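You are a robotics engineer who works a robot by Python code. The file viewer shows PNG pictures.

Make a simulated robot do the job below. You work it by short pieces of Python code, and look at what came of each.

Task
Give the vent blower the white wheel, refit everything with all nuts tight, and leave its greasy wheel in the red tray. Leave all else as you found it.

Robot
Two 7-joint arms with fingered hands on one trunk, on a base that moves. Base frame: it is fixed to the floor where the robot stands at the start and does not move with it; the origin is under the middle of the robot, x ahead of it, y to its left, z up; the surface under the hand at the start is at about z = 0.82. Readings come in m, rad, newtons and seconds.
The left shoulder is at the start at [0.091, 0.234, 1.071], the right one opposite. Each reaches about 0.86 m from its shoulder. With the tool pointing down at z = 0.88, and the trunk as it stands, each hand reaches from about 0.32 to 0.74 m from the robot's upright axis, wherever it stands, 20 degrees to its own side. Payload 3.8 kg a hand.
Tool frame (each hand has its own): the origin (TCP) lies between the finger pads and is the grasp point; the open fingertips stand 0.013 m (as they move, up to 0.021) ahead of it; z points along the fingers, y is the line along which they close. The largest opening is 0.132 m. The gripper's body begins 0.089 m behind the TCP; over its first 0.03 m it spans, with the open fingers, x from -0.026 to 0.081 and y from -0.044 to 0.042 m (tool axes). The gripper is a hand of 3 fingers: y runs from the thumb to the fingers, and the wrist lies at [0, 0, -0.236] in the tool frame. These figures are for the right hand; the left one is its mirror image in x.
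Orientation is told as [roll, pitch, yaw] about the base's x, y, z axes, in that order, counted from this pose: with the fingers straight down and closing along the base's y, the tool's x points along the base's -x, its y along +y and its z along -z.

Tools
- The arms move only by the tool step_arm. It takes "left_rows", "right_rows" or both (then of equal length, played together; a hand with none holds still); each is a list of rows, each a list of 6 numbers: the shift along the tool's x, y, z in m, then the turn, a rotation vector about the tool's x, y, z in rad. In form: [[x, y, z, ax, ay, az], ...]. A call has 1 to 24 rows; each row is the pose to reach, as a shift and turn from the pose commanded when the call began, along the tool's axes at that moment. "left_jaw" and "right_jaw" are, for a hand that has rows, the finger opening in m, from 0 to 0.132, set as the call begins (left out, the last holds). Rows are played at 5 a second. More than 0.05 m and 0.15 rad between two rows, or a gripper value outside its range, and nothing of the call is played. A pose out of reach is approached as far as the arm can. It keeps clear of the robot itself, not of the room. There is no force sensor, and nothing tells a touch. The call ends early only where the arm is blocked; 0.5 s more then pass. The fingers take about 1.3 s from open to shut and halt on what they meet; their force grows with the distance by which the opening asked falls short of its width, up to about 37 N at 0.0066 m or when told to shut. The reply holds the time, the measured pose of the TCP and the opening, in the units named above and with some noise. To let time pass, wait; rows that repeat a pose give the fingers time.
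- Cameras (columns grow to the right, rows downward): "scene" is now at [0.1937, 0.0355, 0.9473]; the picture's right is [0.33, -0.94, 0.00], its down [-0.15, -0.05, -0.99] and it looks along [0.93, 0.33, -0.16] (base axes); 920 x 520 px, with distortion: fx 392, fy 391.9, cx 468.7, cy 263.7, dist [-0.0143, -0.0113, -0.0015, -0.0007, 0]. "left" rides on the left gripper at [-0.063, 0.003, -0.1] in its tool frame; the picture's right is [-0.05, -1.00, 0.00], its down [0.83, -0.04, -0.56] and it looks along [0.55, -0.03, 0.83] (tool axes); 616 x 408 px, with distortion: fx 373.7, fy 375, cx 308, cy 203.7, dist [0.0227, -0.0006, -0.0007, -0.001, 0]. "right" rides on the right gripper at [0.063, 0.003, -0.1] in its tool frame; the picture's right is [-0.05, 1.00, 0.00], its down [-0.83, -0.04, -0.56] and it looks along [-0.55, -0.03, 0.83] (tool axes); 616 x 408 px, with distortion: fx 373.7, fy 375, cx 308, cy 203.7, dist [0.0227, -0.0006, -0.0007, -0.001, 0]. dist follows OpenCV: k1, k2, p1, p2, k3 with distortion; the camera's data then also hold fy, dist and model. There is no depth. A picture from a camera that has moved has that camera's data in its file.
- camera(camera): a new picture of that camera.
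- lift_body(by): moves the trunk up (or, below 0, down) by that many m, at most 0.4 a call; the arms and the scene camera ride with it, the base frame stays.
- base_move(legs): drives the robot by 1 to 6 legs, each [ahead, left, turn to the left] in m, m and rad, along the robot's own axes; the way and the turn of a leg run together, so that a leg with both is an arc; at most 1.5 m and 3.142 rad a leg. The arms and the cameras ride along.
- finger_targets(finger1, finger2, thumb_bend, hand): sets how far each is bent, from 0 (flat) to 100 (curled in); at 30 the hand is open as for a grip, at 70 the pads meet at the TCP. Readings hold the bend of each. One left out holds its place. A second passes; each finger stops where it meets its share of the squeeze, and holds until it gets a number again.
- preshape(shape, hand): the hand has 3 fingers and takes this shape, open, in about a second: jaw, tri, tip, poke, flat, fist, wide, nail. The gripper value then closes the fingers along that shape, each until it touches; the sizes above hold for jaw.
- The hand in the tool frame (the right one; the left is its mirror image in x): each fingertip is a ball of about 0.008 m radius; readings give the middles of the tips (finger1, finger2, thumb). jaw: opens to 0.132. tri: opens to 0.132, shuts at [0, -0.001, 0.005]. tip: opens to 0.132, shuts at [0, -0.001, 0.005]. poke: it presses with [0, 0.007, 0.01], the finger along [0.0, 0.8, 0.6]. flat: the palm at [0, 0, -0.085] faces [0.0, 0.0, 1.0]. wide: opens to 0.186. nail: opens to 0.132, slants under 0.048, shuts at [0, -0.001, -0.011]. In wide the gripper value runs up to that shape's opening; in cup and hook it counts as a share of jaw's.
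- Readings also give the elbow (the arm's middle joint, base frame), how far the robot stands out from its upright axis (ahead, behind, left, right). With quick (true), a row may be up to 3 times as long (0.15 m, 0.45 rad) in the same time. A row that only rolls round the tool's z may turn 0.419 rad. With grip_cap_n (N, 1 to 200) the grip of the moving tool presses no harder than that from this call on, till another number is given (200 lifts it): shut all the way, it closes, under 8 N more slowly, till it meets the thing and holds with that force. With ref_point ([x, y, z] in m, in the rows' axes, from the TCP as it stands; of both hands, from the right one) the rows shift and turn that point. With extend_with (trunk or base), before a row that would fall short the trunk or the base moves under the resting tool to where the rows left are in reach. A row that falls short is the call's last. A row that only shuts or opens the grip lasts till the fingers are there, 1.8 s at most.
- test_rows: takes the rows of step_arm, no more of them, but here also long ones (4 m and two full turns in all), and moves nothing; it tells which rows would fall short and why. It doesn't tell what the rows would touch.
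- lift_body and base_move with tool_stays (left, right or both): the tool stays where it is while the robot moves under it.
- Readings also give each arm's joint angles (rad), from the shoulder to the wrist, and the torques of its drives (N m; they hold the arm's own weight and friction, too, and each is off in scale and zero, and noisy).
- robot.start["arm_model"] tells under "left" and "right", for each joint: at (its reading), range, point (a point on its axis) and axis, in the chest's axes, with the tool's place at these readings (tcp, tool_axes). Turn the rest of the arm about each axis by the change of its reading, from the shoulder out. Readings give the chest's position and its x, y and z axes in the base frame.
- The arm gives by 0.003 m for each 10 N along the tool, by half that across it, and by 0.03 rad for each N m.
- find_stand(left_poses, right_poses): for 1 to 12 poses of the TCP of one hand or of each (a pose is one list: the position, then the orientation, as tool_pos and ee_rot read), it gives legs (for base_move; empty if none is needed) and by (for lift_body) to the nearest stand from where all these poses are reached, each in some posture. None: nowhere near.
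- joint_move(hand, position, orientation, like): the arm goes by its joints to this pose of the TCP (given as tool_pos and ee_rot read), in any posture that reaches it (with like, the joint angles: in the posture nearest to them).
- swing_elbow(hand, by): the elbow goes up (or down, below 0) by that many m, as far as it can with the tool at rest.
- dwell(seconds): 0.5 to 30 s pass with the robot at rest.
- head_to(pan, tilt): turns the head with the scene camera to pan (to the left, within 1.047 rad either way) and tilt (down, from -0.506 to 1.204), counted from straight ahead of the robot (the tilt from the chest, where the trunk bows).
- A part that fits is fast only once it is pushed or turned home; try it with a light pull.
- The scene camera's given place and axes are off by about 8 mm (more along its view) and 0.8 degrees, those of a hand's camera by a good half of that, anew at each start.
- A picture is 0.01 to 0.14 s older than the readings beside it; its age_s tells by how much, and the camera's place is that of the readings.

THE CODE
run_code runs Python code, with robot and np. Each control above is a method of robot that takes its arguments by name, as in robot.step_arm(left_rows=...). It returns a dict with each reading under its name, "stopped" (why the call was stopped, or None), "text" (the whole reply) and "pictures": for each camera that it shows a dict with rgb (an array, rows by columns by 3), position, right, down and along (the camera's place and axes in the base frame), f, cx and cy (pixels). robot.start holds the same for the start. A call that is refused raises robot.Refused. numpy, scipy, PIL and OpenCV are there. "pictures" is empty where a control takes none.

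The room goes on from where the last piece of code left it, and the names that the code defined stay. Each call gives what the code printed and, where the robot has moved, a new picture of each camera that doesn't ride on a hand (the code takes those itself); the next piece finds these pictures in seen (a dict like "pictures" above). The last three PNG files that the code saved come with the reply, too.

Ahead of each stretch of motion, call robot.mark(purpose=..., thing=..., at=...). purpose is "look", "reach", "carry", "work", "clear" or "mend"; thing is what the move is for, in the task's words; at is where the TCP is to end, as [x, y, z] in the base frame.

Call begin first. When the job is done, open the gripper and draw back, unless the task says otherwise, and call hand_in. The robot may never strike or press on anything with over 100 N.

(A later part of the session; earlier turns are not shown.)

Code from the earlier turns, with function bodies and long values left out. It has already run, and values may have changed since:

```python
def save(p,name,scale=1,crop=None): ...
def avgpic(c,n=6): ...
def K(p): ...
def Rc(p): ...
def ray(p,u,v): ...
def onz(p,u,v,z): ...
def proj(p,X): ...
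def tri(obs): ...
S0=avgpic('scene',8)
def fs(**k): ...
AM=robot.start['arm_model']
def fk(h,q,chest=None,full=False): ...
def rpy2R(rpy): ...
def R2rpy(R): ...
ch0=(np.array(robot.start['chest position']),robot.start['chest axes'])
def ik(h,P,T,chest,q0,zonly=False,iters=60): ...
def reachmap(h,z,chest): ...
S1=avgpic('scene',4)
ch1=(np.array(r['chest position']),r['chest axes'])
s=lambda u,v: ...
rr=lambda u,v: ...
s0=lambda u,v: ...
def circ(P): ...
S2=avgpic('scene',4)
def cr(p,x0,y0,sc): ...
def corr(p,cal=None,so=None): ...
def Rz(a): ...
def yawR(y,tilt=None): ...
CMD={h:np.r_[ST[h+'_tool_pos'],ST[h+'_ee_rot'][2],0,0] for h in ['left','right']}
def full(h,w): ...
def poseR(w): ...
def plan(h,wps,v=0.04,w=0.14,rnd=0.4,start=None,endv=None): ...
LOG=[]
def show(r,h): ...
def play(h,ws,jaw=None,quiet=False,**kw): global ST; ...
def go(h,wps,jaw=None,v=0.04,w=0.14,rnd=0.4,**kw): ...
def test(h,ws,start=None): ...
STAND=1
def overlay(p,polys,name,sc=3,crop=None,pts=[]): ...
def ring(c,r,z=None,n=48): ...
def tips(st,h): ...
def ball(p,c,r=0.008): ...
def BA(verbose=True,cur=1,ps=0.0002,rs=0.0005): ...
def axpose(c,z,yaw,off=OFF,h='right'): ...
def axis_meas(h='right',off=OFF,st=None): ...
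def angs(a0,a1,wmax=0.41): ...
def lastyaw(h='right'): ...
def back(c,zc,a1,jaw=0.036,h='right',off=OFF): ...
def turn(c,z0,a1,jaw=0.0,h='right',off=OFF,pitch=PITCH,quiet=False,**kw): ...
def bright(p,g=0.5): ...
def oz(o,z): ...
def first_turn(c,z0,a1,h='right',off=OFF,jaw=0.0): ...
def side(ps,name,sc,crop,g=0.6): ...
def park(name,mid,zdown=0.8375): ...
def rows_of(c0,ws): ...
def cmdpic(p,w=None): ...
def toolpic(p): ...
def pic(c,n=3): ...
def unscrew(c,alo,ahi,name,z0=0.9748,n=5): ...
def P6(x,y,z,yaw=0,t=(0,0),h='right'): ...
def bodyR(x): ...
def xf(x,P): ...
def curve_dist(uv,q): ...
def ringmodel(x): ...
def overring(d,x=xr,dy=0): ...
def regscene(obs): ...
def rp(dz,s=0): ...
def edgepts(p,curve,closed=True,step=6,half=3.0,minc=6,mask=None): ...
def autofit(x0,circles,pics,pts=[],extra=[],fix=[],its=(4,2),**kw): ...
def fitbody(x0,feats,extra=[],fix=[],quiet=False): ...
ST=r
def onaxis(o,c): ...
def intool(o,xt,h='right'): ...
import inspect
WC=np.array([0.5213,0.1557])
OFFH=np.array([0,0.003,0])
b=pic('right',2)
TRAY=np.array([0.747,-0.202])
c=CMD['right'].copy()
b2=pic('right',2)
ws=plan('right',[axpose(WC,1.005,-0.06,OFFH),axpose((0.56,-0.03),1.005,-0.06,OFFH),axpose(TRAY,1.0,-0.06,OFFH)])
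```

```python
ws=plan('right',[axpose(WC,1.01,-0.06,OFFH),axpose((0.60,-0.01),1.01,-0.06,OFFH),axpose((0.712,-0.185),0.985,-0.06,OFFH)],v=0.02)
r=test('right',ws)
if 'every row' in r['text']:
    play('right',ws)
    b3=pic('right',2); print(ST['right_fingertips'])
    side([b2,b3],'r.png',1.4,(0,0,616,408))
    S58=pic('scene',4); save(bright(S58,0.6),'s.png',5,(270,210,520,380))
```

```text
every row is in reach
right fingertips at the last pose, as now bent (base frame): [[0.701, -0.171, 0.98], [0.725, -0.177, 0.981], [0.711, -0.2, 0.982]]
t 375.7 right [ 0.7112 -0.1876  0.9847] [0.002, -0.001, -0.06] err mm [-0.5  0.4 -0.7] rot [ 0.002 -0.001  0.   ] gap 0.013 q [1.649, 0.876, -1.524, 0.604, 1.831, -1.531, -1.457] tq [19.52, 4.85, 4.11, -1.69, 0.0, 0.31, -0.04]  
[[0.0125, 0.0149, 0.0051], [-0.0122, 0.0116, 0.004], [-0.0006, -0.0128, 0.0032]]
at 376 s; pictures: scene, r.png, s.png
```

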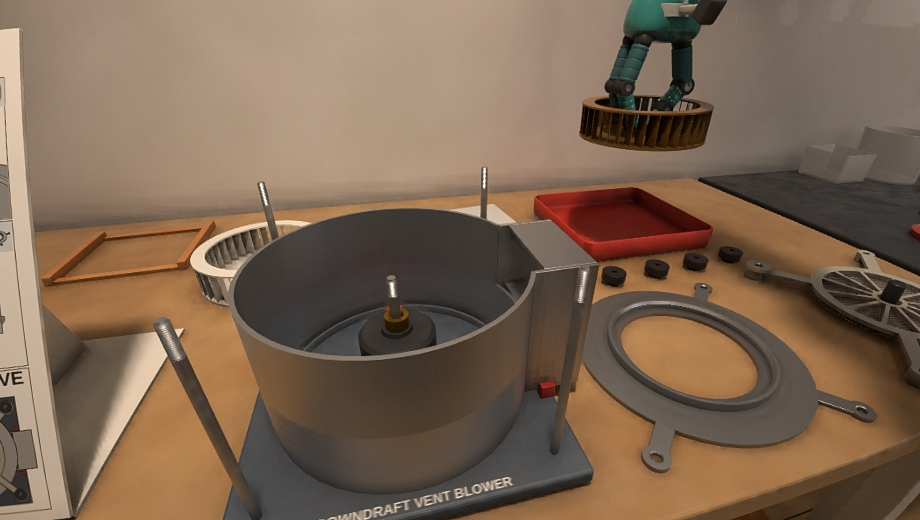

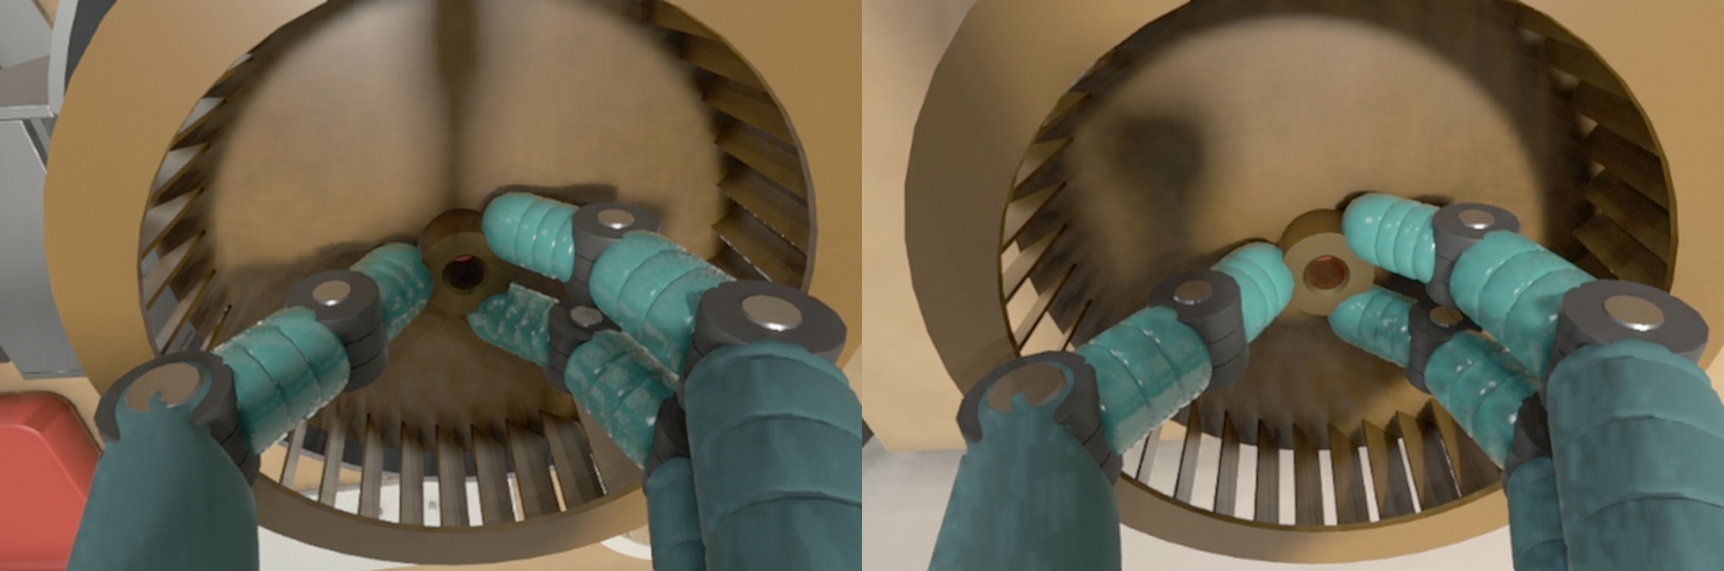

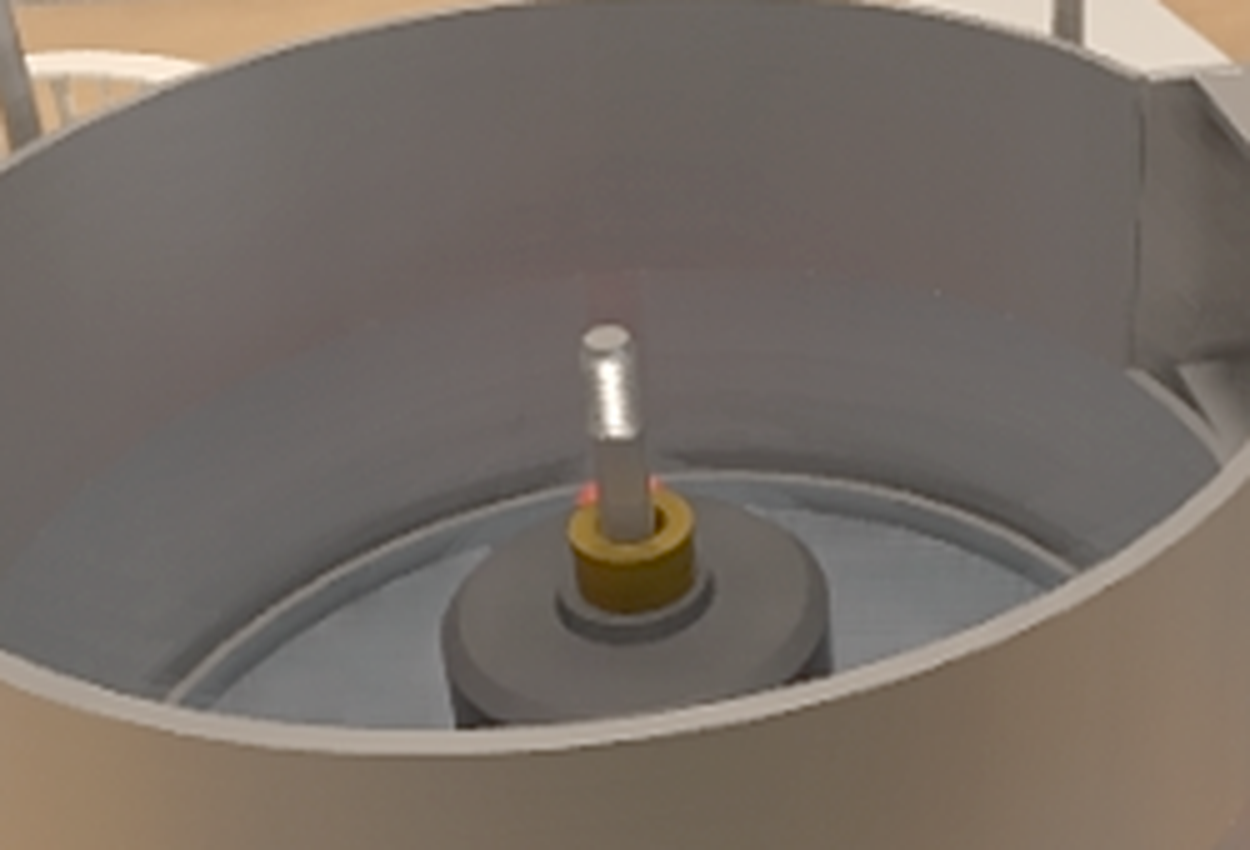

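```python
r=robot.lift_body(by=-0.07); ST=r; LOG.append(r)
print(r['text'])
for h in ('left','right'): CMD[h][2]-=0.07; show(r,h)
b4=pic('right',2); side([b3,b4],'r.png',1.4,(0,0,616,408))
```

```text
clock: 377.1
left_tool_pos: [0.4571, 0.513, 1.1254]
left_ee_rot: [-0.002, -0.005, 0.0]
left_finger_gap: 0.132
left_shape: jaw
left_bend: [30.0, 30.0, 30.0]
left_fingertips: [[-0.0117, 0.0742, 0.0047], [0.0113, 0.0738, 0.0052], [-0.0006, -0.075, 0.0043]]
left_joint angles: [1.899, 1.679, -0.775, 2.018, -1.009, 2.009, -0.59]
left_joint torques: [8.41, 2.54, 6.6, -3.25, -0.12, -0.12, -0.07]
left_elbow: [0.2888, 0.7179, 1.2192]
right_tool_pos: [0.7123, -0.1885, 0.9172]
right_ee_rot: [-0.003, -0.003, -0.059]
right_finger_gap: 0.013
right_shape: jaw
right_bend: [66.0, 68.0, 67.0]
right_fingertips: [[0.0125, 0.0149, 0.0051], [-0.0109, 0.0105, 0.0035], [-0.0006, -0.0128, 0.0032]]
right_joint angles: [1.534, 1.07, -0.716, 1.065, 1.299, -1.813, -1.246]
right_joint torques: [16.81, 6.77, 6.45, 0.88, 0.06, 0.29, -0.21]
right_elbow: [0.4236, -0.236, 1.0879]
trunk travel left (down, up): [-0.409, 0.072]
robot x, y, heading: [0.0941, 0.1988, -0.003]
stands out: [0.662, 0.28, 0.587, 0.507]
chest position: [0.1245, 0.199, 1.1122]
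chest axes: [[0.9244, -0.003, -0.3815], [0.0033, 1.0, -0.0001], [0.3815, -0.0012, 0.9244]]
head pan, tilt: [-0.298, 0.499]
t 377.1 left [0.4571 0.513  1.1254] [-0.002, -0.005, 0.0] err mm [-0.8 -0.5  2.8] rot [-0.002 -0.005  0.001] gap 0.132 q [1.899, 1.679, -0.775, 2.018, -1.009, 2.009, -0.59] tq [8.41, 2.54, 6.6, -3.25, -0.12, -0.12, -0.07]  
t 377.1 right [ 0.7123 -0.1885  0.9172] [-0.003, -0.003, -0.059] err mm [ 0.6 -0.5  1.8] rot [-0.003 -0.003  0.001] gap 0.013 q [1.534, 1.07, -0.716, 1.065, 1.299, -1.813, -1.246] tq [16.81, 6.77, 6.45, 0.88, 0.06, 0.29, -0.21]
at 377 s; pictures: scene, r.png
```

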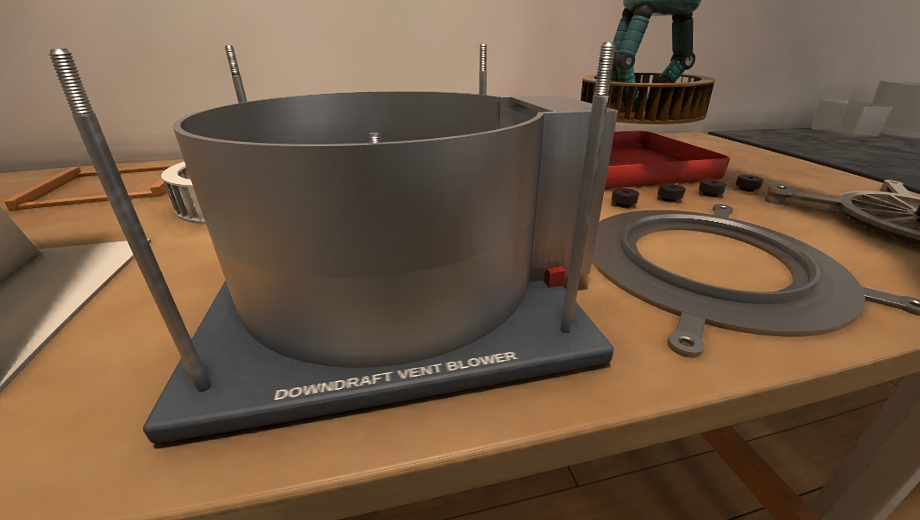

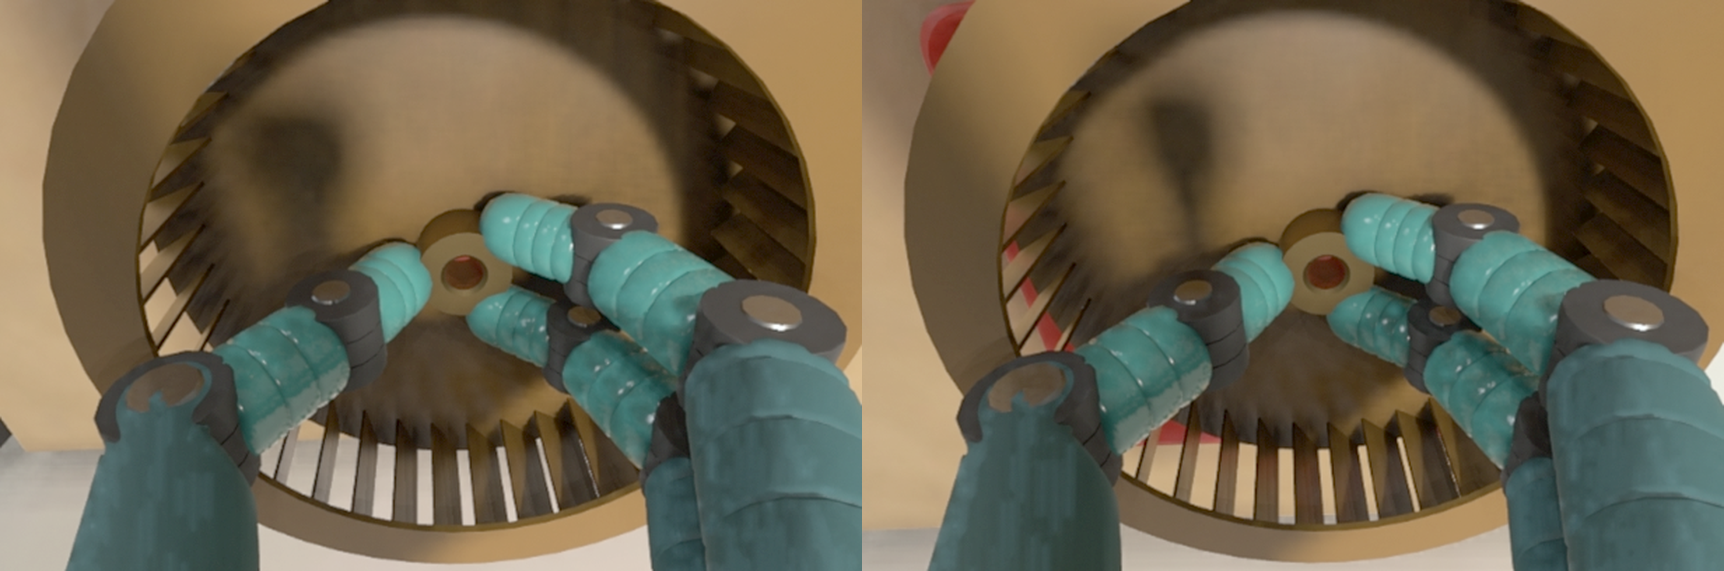

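```python
S59=pic('scene',3)
TC=np.array([[0.6629,-0.1001,0.848],[0.6507,-0.2975,0.848],[0.8371,-0.3074,0.848],[0.8456,-0.1099,0.848]])
def polyl(P,n=10): return np.vstack([np.linspace(P[i],P[(i+1)%len(P)],n,endpoint=False) for i in range(len(P))])
overlay(bright(S59,0.8),[polyl(TC)],'s.png',5,(560,50,800,210))
overlay(bright(b4,0.8),[polyl(TC)],'r.png',2.5)
ws=plan('right',[axpose((0.746,-0.202),0.885,-0.06,OFFH),axpose((0.746,-0.202),0.84,-0.06,OFFH)],v=0.02); test('right',ws)
```

```text
every row is in reach
right fingertips at the last pose, as now bent (base frame): [[0.735, -0.189, 0.835], [0.759, -0.195, 0.836], [0.745, -0.218, 0.837]]
at 377 s; pictures: scene, s.png, r.png
```

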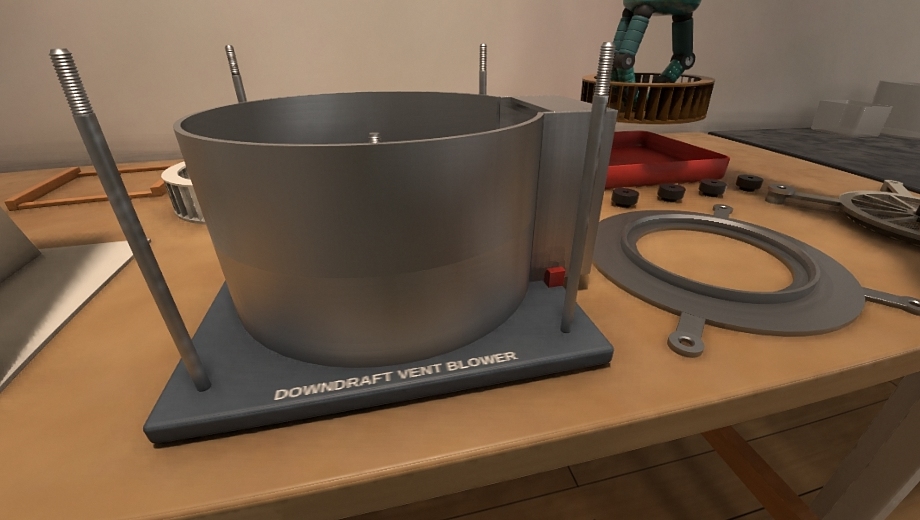

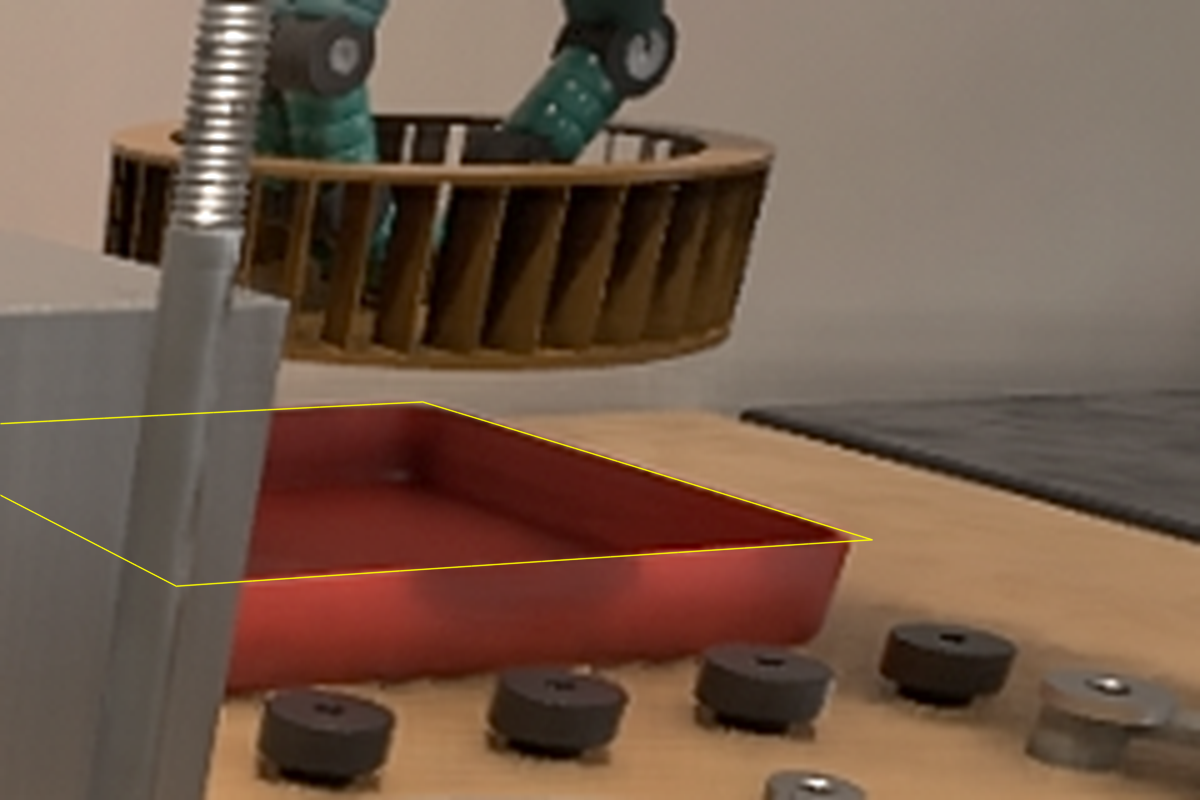

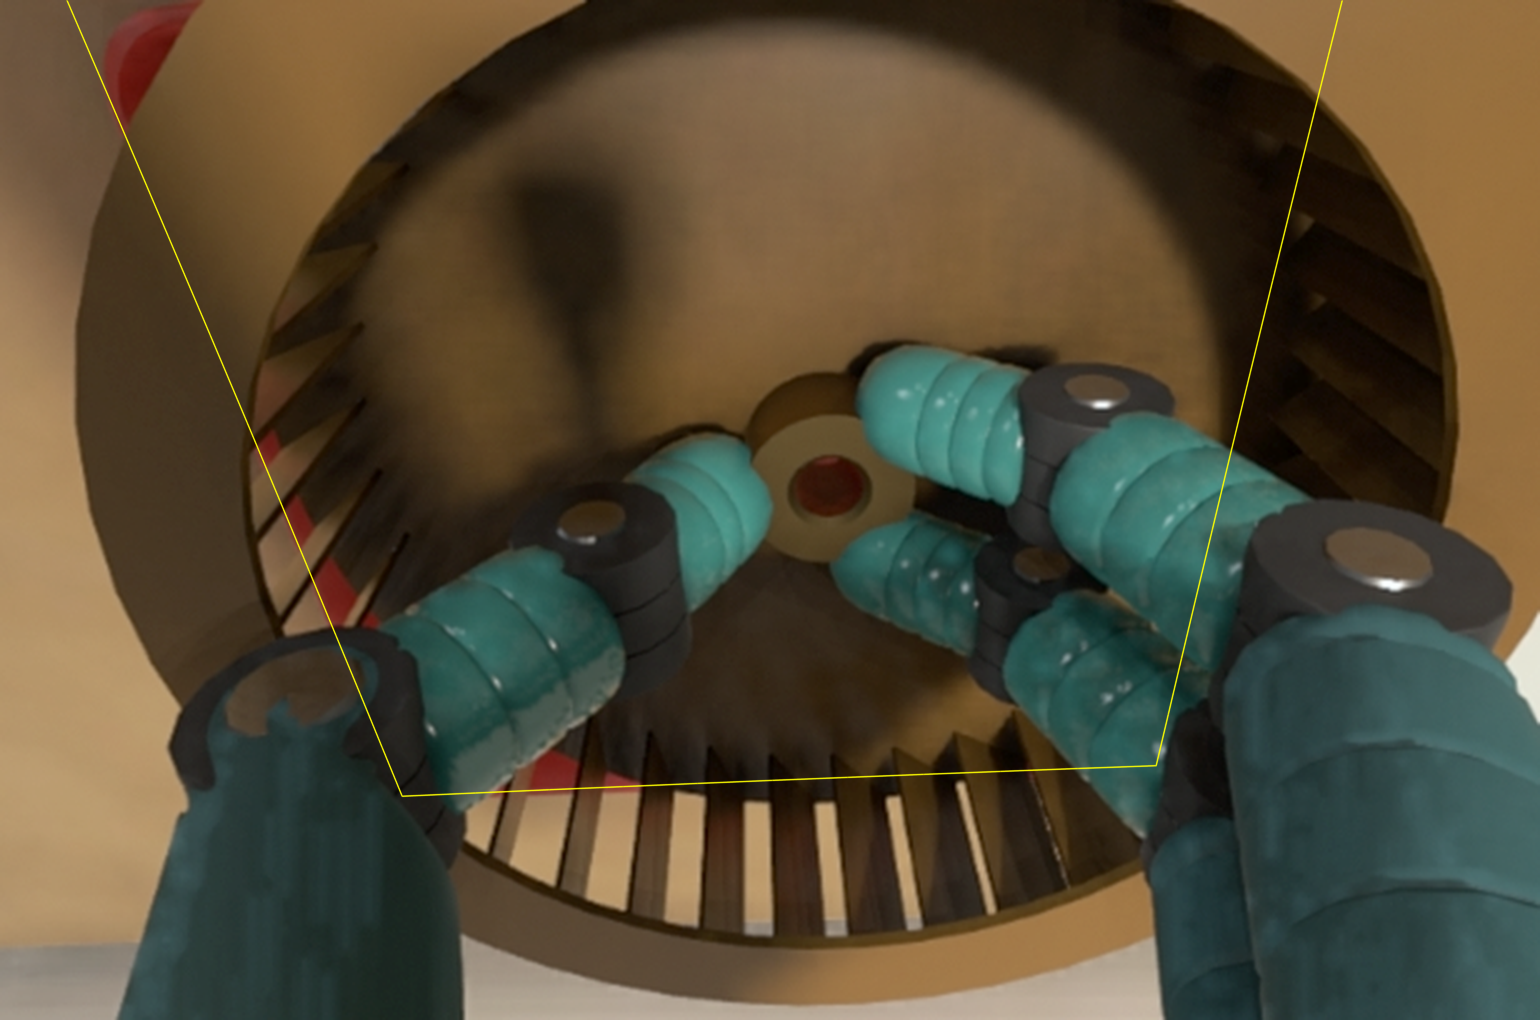

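```python
o=cr(b4,0,0,2.5)
print(oz(o(195,3),0.848),oz(o(105,60),0.848),oz(o(600,790),0.848),oz(o(300,545),0.848))
print(oz(o(195,3),0.8205))
print(proj(corr(b4),TC)*2.5)
save(bright(b4,0.8),'r.png',8,(20,0,120,70))
```

```text
[ 0.6539 -0.278   0.848 ] [ 0.6601 -0.296   0.848 ] [ 0.8405 -0.2544  0.848 ] [ 0.7555 -0.3026  0.848 ]
[ 0.6547 -0.2933  0.8205]
[[1361.657   -83.3988]
 [  63.2163   -6.8864]
 [ 400.9379  795.0303]
 [1154.9685  764.4126]]
at 377 s; pictures: r.png
```

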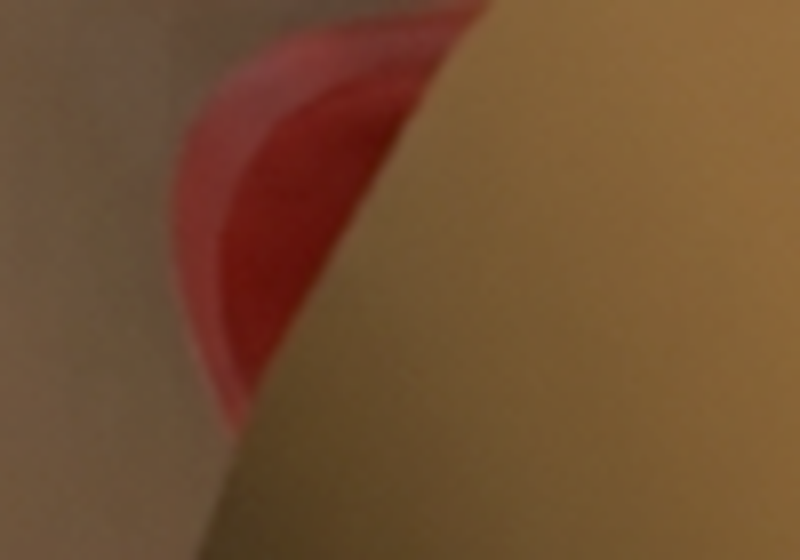

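```python
TRAY=np.array([0.750,-0.204])
robot.mark(purpose='carry',thing='greasy wheel',at=[TRAY[0],TRAY[1],0.841])
ws=plan('right',[axpose(TRAY,0.89,-0.06,OFFH),axpose(TRAY,0.85,-0.06,OFFH)],v=0.02)+[axpose(TRAY,0.844,-0.06,OFFH),axpose(TRAY,0.8405,-0.06,OFFH)]
play('right',ws)
b5=pic('right',2); side([b4,b5],'r.png',1.4,(0,0,616,408)); print(ST['right_fingertips'])
S60=pic('scene',3); save(bright(S60,0.7),'s.png',5,(560,50,800,210))
```

```text
t 379.0 right [ 0.7506 -0.2081  0.8413] [-0.002, 0.001, -0.057] err mm [ 0.9 -1.1  0.4] rot [-0.002  0.001  0.003] gap 0.0127 q [1.564, 0.897, -0.771, 0.658, 1.203, -1.635, -1.477] tq [17.56, 6.49, 5.12, 1.52, 0.11, 0.24, -0.15]  
[[0.0118, 0.0153, 0.003], [-0.0109, 0.0105, 0.0035], [-0.0006, -0.0128, 0.0032]]
at 379 s; pictures: scene, r.png, s.png
```

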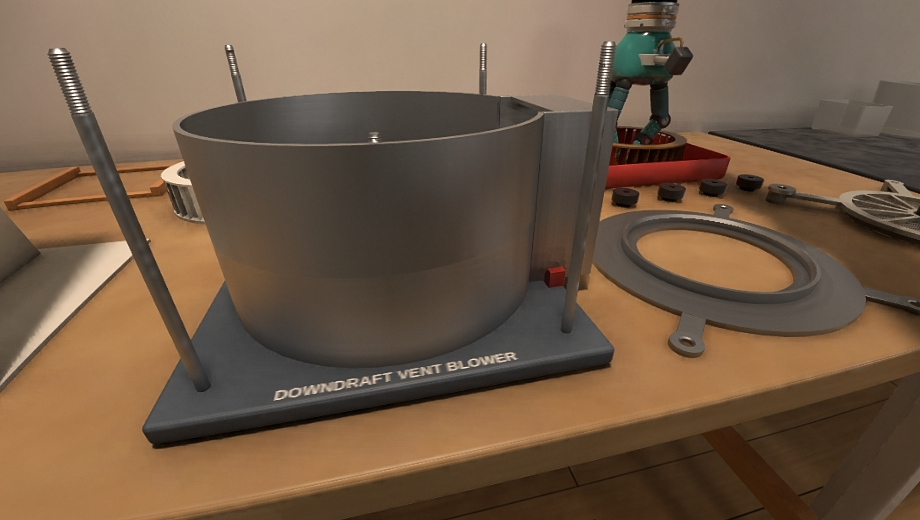

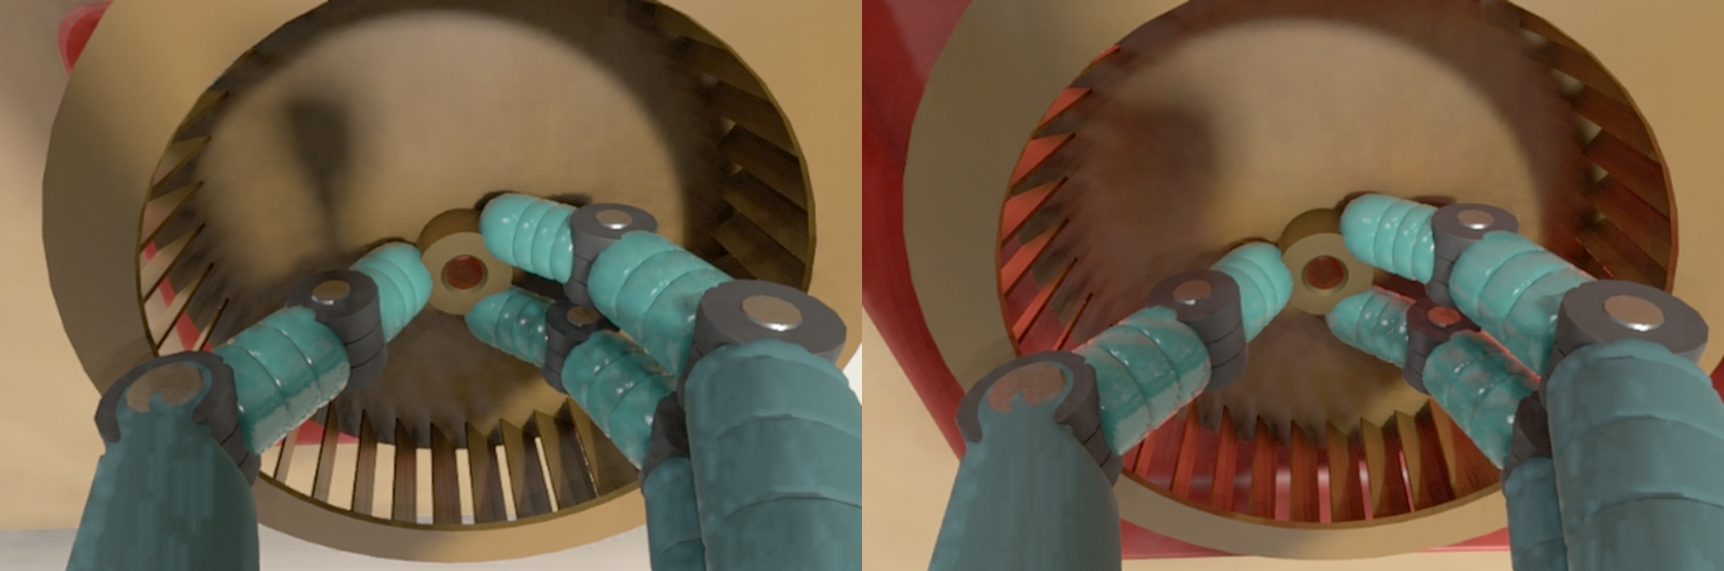

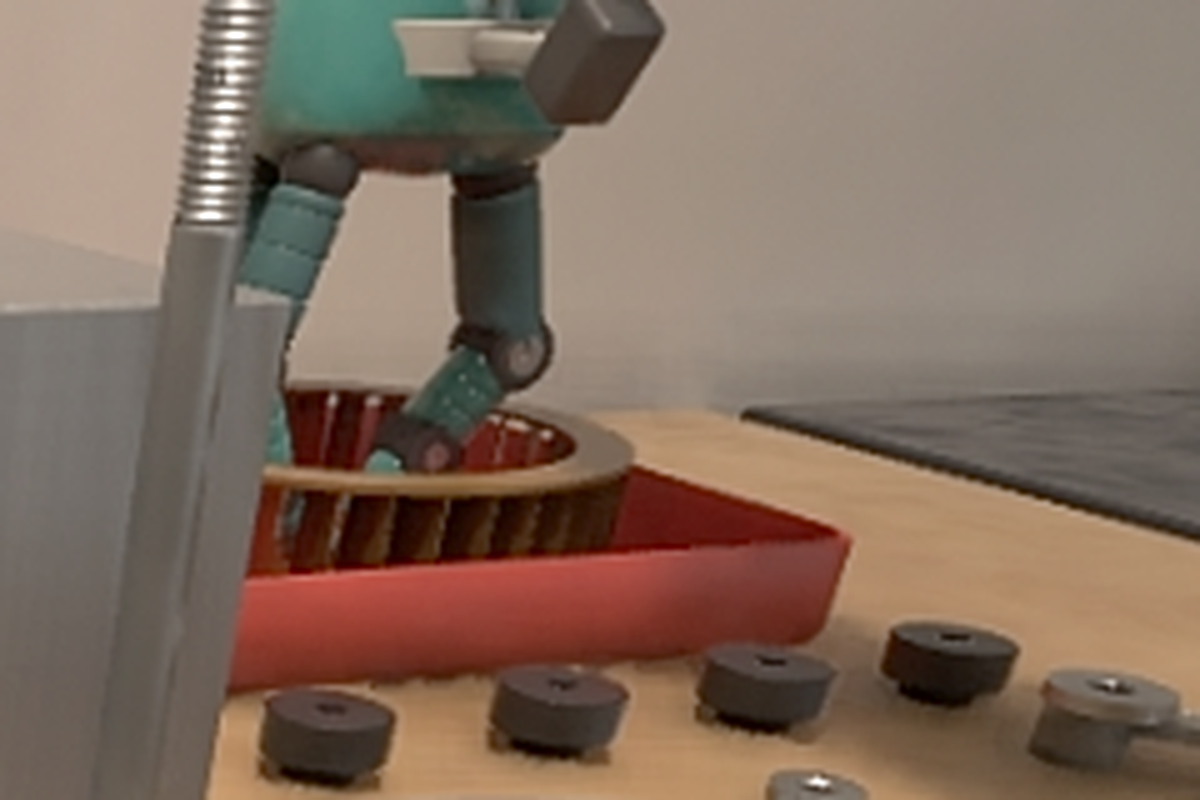

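```python
robot.mark(purpose='clear',thing='greasy wheel',at=[TRAY[0],TRAY[1],0.90])
c=CMD['right'].copy()
play('right',[c,c+[0,0,0.006,0,0,0],c+[0,0,0.025,0,0,0],c+[0,0,0.05,0,0,0],c+[-0.005,0.005,0.07,0,0,0]],jaw=0.031)
R61=pic('right',2); save(bright(R61,0.8),'r.png',1.6)
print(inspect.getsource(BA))
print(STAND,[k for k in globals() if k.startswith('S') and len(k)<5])
r=robot.find_stand(right_poses=[[0.7555,0.286,0.836,0,0,0.3],[0.7555,0.286,1.0,0,0,0.3],[0.521,0.156,1.01,0,0,0.3],[0.521,0.156,0.913,0,0,0.3]])
print(r['text'] if isinstance(r,dict) and 'text' in r else r)
```

```text
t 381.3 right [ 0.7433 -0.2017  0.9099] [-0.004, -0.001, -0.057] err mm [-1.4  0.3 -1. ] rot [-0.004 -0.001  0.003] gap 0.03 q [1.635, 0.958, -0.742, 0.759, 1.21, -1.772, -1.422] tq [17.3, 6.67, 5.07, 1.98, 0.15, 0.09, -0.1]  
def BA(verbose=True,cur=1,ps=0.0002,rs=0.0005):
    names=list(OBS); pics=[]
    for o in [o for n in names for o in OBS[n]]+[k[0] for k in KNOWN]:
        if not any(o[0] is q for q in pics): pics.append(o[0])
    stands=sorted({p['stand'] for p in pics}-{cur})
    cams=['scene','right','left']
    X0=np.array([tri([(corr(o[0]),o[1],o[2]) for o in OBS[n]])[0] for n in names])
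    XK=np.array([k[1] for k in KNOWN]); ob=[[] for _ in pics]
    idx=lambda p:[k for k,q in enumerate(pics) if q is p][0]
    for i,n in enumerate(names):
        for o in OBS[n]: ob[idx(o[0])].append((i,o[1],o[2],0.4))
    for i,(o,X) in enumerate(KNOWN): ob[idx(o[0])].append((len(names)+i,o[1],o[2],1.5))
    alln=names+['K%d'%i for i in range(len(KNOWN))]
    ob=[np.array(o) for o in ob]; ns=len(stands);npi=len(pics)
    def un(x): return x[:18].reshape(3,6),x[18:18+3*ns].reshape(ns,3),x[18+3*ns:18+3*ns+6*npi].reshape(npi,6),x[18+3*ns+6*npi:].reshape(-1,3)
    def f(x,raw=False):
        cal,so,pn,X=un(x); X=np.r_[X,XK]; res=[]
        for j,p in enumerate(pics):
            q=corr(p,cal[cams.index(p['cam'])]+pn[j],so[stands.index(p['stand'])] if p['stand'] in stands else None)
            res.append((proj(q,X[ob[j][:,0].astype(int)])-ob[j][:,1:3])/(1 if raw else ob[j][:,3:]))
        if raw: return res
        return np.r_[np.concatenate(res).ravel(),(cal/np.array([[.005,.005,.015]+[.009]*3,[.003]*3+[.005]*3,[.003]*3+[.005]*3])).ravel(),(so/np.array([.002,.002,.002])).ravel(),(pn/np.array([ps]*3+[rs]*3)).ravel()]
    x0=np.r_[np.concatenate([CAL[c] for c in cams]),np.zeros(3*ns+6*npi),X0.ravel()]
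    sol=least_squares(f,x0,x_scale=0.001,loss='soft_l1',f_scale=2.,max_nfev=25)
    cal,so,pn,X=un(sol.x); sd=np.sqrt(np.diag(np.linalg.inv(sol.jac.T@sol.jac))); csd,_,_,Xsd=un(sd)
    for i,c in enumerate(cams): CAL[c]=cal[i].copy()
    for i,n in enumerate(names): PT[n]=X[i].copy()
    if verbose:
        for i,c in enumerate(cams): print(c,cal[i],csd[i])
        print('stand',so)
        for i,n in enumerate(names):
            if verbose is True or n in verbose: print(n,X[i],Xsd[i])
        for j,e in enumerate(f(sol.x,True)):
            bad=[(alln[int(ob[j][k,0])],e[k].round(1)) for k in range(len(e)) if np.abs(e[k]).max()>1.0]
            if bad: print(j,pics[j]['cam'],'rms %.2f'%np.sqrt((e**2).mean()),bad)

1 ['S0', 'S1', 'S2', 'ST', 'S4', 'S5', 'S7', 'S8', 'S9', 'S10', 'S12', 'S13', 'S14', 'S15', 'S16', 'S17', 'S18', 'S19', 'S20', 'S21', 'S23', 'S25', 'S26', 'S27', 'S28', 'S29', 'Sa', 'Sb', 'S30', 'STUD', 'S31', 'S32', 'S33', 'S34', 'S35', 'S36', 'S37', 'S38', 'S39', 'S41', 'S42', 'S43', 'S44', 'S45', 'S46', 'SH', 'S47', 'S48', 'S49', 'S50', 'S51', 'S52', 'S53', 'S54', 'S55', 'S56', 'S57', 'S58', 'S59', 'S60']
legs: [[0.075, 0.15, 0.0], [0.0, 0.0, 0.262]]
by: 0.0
at 381 s; pictures: scene, r.png
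```

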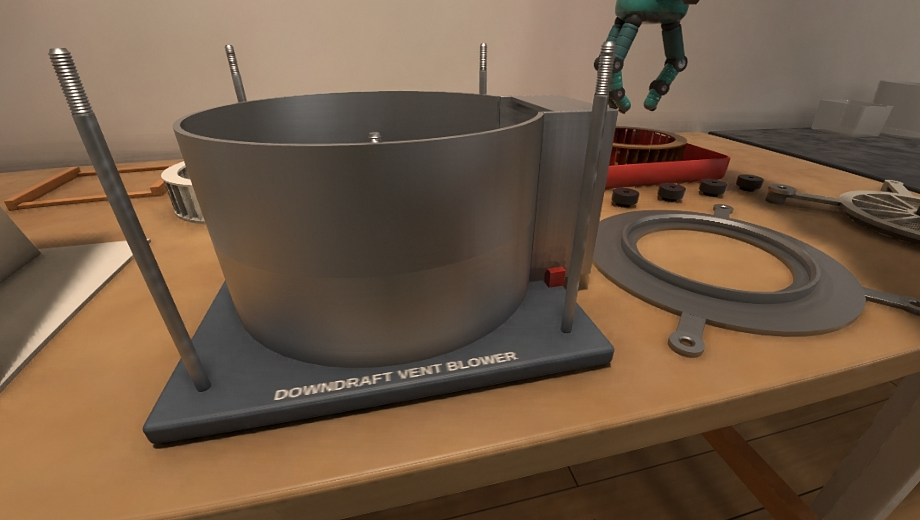

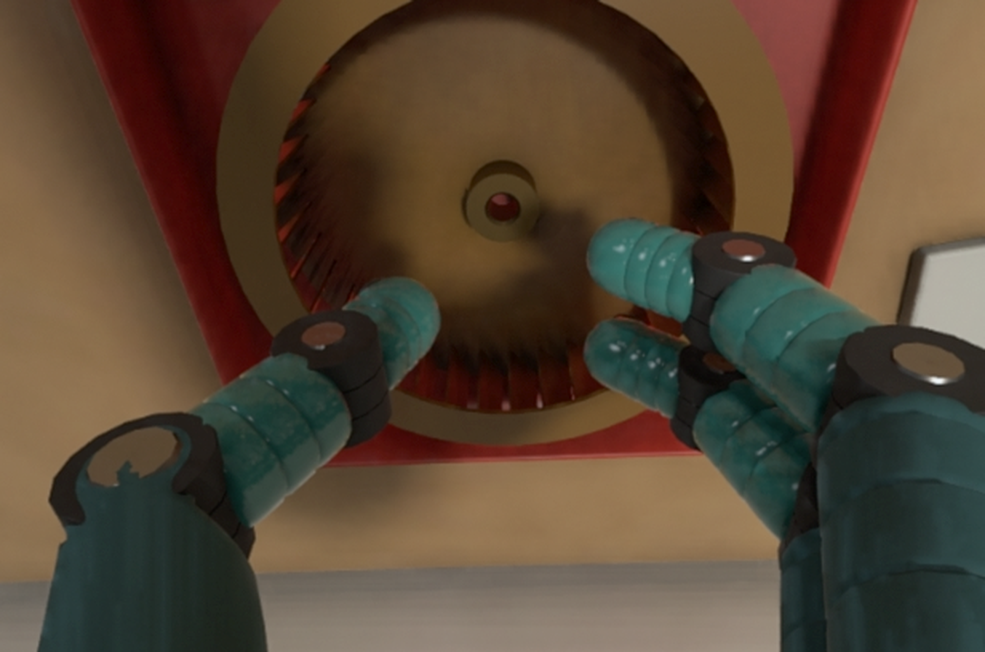

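```python
def chest_now(st=None):
    st=st or ST; return (np.array(st['chest position']),st['chest axes'])
def moved_chest(ch,dx,dy,th,b=(0.0941,0.1988)):
    Z=Rz(th); b=np.r_[b,0]; return (Z@(ch[0]-b)+b+[dx,dy,0],(np.array(ch[1])@Z.T).tolist())
ch=chest_now(); WW=np.array([0.7555,0.286])
for h in ('left','right'):
    p,t,pts,axs=fk(h,ST[h+'_joint angles'],ch,True); print(h,p,np.array(pts).round(3)); print(AM[h]['range'])
p,t,pts,axs=fk('right',ST['right_joint angles'],ch,True)
for dx,dy,th in [(0,0,0.26),(0,0,0.3),(0,0,0.35),(0,0.03,0.26),(0.02,0.0,0.26),(0.02,0.0,0.2),(0.03,0.0,0.2),(0.05,0,0),(0.07,0,0)]:
    c2=moved_chest(ch,dx,dy,th)
    q,e=ik('right',np.r_[WW,0.836],yawR(0.4),c2,ST['right_joint angles'])
    pl=fk('left',ST['left_joint angles'],c2,True)
    print(dx,dy,th,q.round(2),'e %.4f'%e,'elbow',fk('right',q,c2,True)[2][3].round(3),'left elbow',pl[2][3].round(3),'left tcp',pl[0].round(3))
q,e=ik('left',np.r_[WW,0.836],yawR(0),ch,ST['left_joint angles']); print(q,e,np.array(fk('left',q,ch,True)[2]).round(3))
save(S2,'s.png',1.3) ; save(S1,'r.png',1.3); save(S0,'w.png',1.3)
```

```text
left [0.4585 0.5136 1.123 ] [[0.145 0.373 1.104]
 [0.173 0.434 1.12 ]
 [0.202 0.523 1.144]
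 [0.291 0.718 1.219]
 [0.356 0.666 1.274]
 [0.458 0.514 1.359]
 [0.458 0.514 1.304]]
[[-1.15192, 2.96706], [-0.40143, 2.56563], [-2.56563, 2.56563], [0.03491, 2.51327], [-2.86234, 2.86234], [-2.00713, 2.00713], [-3.00197, 3.00197]]
right [ 0.745  -0.2015  0.9109] [[ 0.144  0.025  1.104]
 [ 0.17  -0.038  1.115]
 [ 0.249 -0.093  1.106]
 [ 0.45  -0.2    1.097]
 [ 0.547 -0.219  1.106]
 [ 0.744 -0.201  1.147]
 [ 0.745 -0.201  1.092]]
[[-1.15192, 2.96706], [-0.40143, 2.56563], [-2.56563, 2.56563], [0.03491, 2.51327], [-2.86234, 2.86234], [-2.00713, 2.00713], [-3.00197, 3.00197]]
0 0 0.26 [ 1.74  0.39 -0.86  0.67  1.13 -1.65 -1.15] e 0.0000 elbow [0.533 0.086 1.062] left elbow [0.151 0.752 1.219] left tcp [0.365 0.597 1.123]
0 0 0.3 [ 1.69  0.47 -0.85  0.78  1.13 -1.67 -1.09] e 0.0000 elbow [0.545 0.074 1.054] left elbow [0.129 0.753 1.219] left tcp [0.349 0.607 1.123]
0 0 0.35 [ 1.63  0.56 -0.83  0.9   1.14 -1.7  -1.04] e 0.0001 elbow [0.557 0.063 1.047] left elbow [0.101 0.755 1.219] left tcp [0.328 0.619 1.123]
0 0.03 0.26 [ 1.67  0.49 -0.85  0.83  1.14 -1.68 -1.11] e 0.0002 elbow [0.541 0.079 1.052] left elbow [0.151 0.782 1.219] left tcp [0.365 0.627 1.123]
0.02 0.0 0.26 [ 1.68  0.45 -0.86  0.86  1.14 -1.69 -1.04] e 0.0000 elbow [0.557 0.063 1.049] left elbow [0.171 0.752 1.219] left tcp [0.385 0.597 1.123]
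0.02 0.0 0.2 [ 1.75  0.33 -0.88  0.7   1.13 -1.65 -1.11] e 0.0001 elbow [0.54  0.078 1.06 ] left elbow [0.204 0.747 1.219] left tcp [0.409 0.58  1.123]
0.03 0.0 0.2 [ 1.72  0.36 -0.88  0.8   1.13 -1.68 -1.06] e 0.0001 elbow [0.552 0.067 1.054] left elbow [0.214 0.747 1.219] left tcp [0.419 0.58  1.123]
0.05 0 0 [ 1.96 -0.06 -0.95  0.19  1.19 -1.52 -1.34] e 0.0021 elbow [0.498 0.131 1.096] left elbow [0.341 0.718 1.219] left tcp [0.509 0.514 1.123]
0.07 0 0 [ 1.83  0.08 -0.93  0.62  1.14 -1.63 -1.12] e 0.0000 elbow [0.539 0.08  1.067] left elbow [0.361 0.718 1.219] left tcp [0.529 0.514 1.123]
[ 1.814   0.4657 -1.1814  0.6962 -1.7091  1.5412 -0.9621] 0.00012391064770407448 [[0.145 0.373 1.104]
 [0.173 0.434 1.118]
 [0.268 0.442 1.108]
 [0.495 0.432 1.085]
 [0.589 0.402 1.078]
 [0.755 0.286 1.072]
 [0.755 0.286 1.017]]
at 381 s; pictures: s.png, r.png, w.png
```

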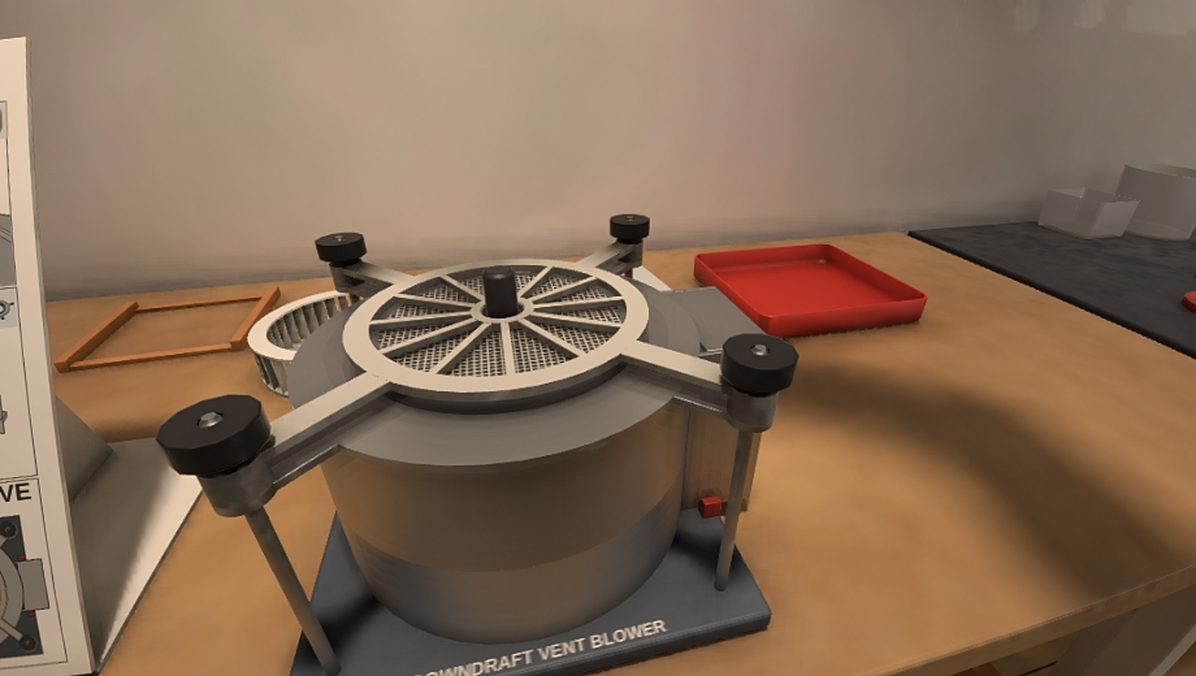

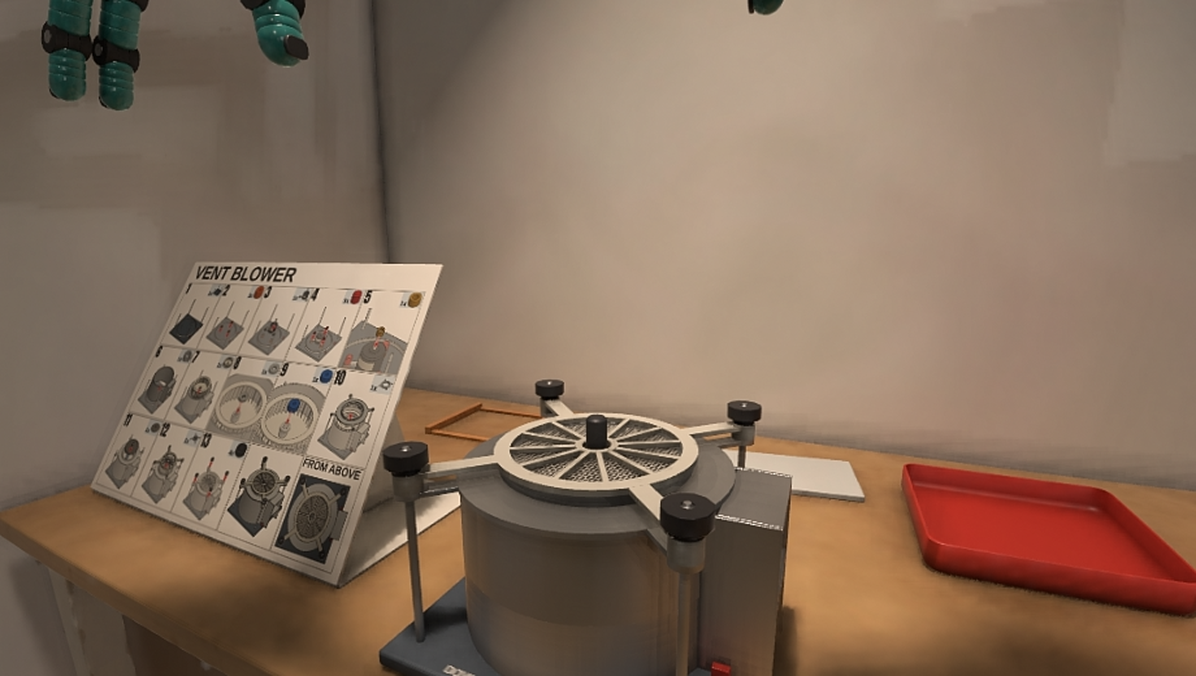

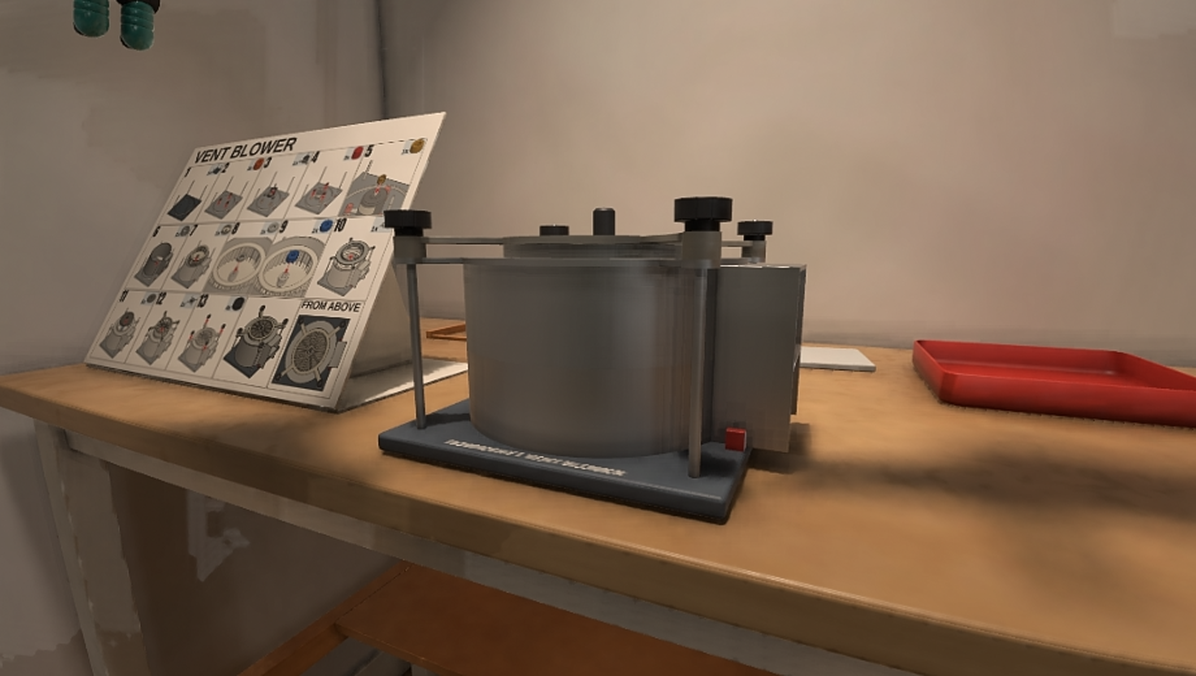

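```python
L62=pic('left',3); save(bright(L62,0.6),'l.png',2.2)
print(L62['position'],L62['along'],L62['right'],L62['down'])
print([ (r['stands out'],r['robot x, y, heading']) for r in LOG[:4] if 'stands out' in r], robot.start['stands out'])
print(np.min([r['stands out'] for r in LOG if 'stands out' in r],0))
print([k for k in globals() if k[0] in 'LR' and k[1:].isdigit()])
```

```text
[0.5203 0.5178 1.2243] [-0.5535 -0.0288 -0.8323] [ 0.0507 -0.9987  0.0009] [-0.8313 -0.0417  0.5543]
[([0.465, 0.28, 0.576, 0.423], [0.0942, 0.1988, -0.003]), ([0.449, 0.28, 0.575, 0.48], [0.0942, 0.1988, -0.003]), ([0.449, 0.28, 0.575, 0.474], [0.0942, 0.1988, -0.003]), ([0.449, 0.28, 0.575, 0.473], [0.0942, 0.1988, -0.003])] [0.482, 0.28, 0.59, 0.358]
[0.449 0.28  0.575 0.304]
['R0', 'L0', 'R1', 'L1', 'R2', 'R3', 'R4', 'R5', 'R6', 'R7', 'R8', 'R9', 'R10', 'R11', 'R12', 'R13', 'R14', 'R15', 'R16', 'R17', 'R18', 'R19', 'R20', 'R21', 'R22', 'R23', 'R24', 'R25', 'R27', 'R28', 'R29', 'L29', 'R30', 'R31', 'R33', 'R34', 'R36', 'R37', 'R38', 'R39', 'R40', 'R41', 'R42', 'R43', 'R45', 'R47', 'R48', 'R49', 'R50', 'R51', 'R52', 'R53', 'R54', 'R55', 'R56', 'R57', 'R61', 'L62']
at 381 s; pictures: l.png
```

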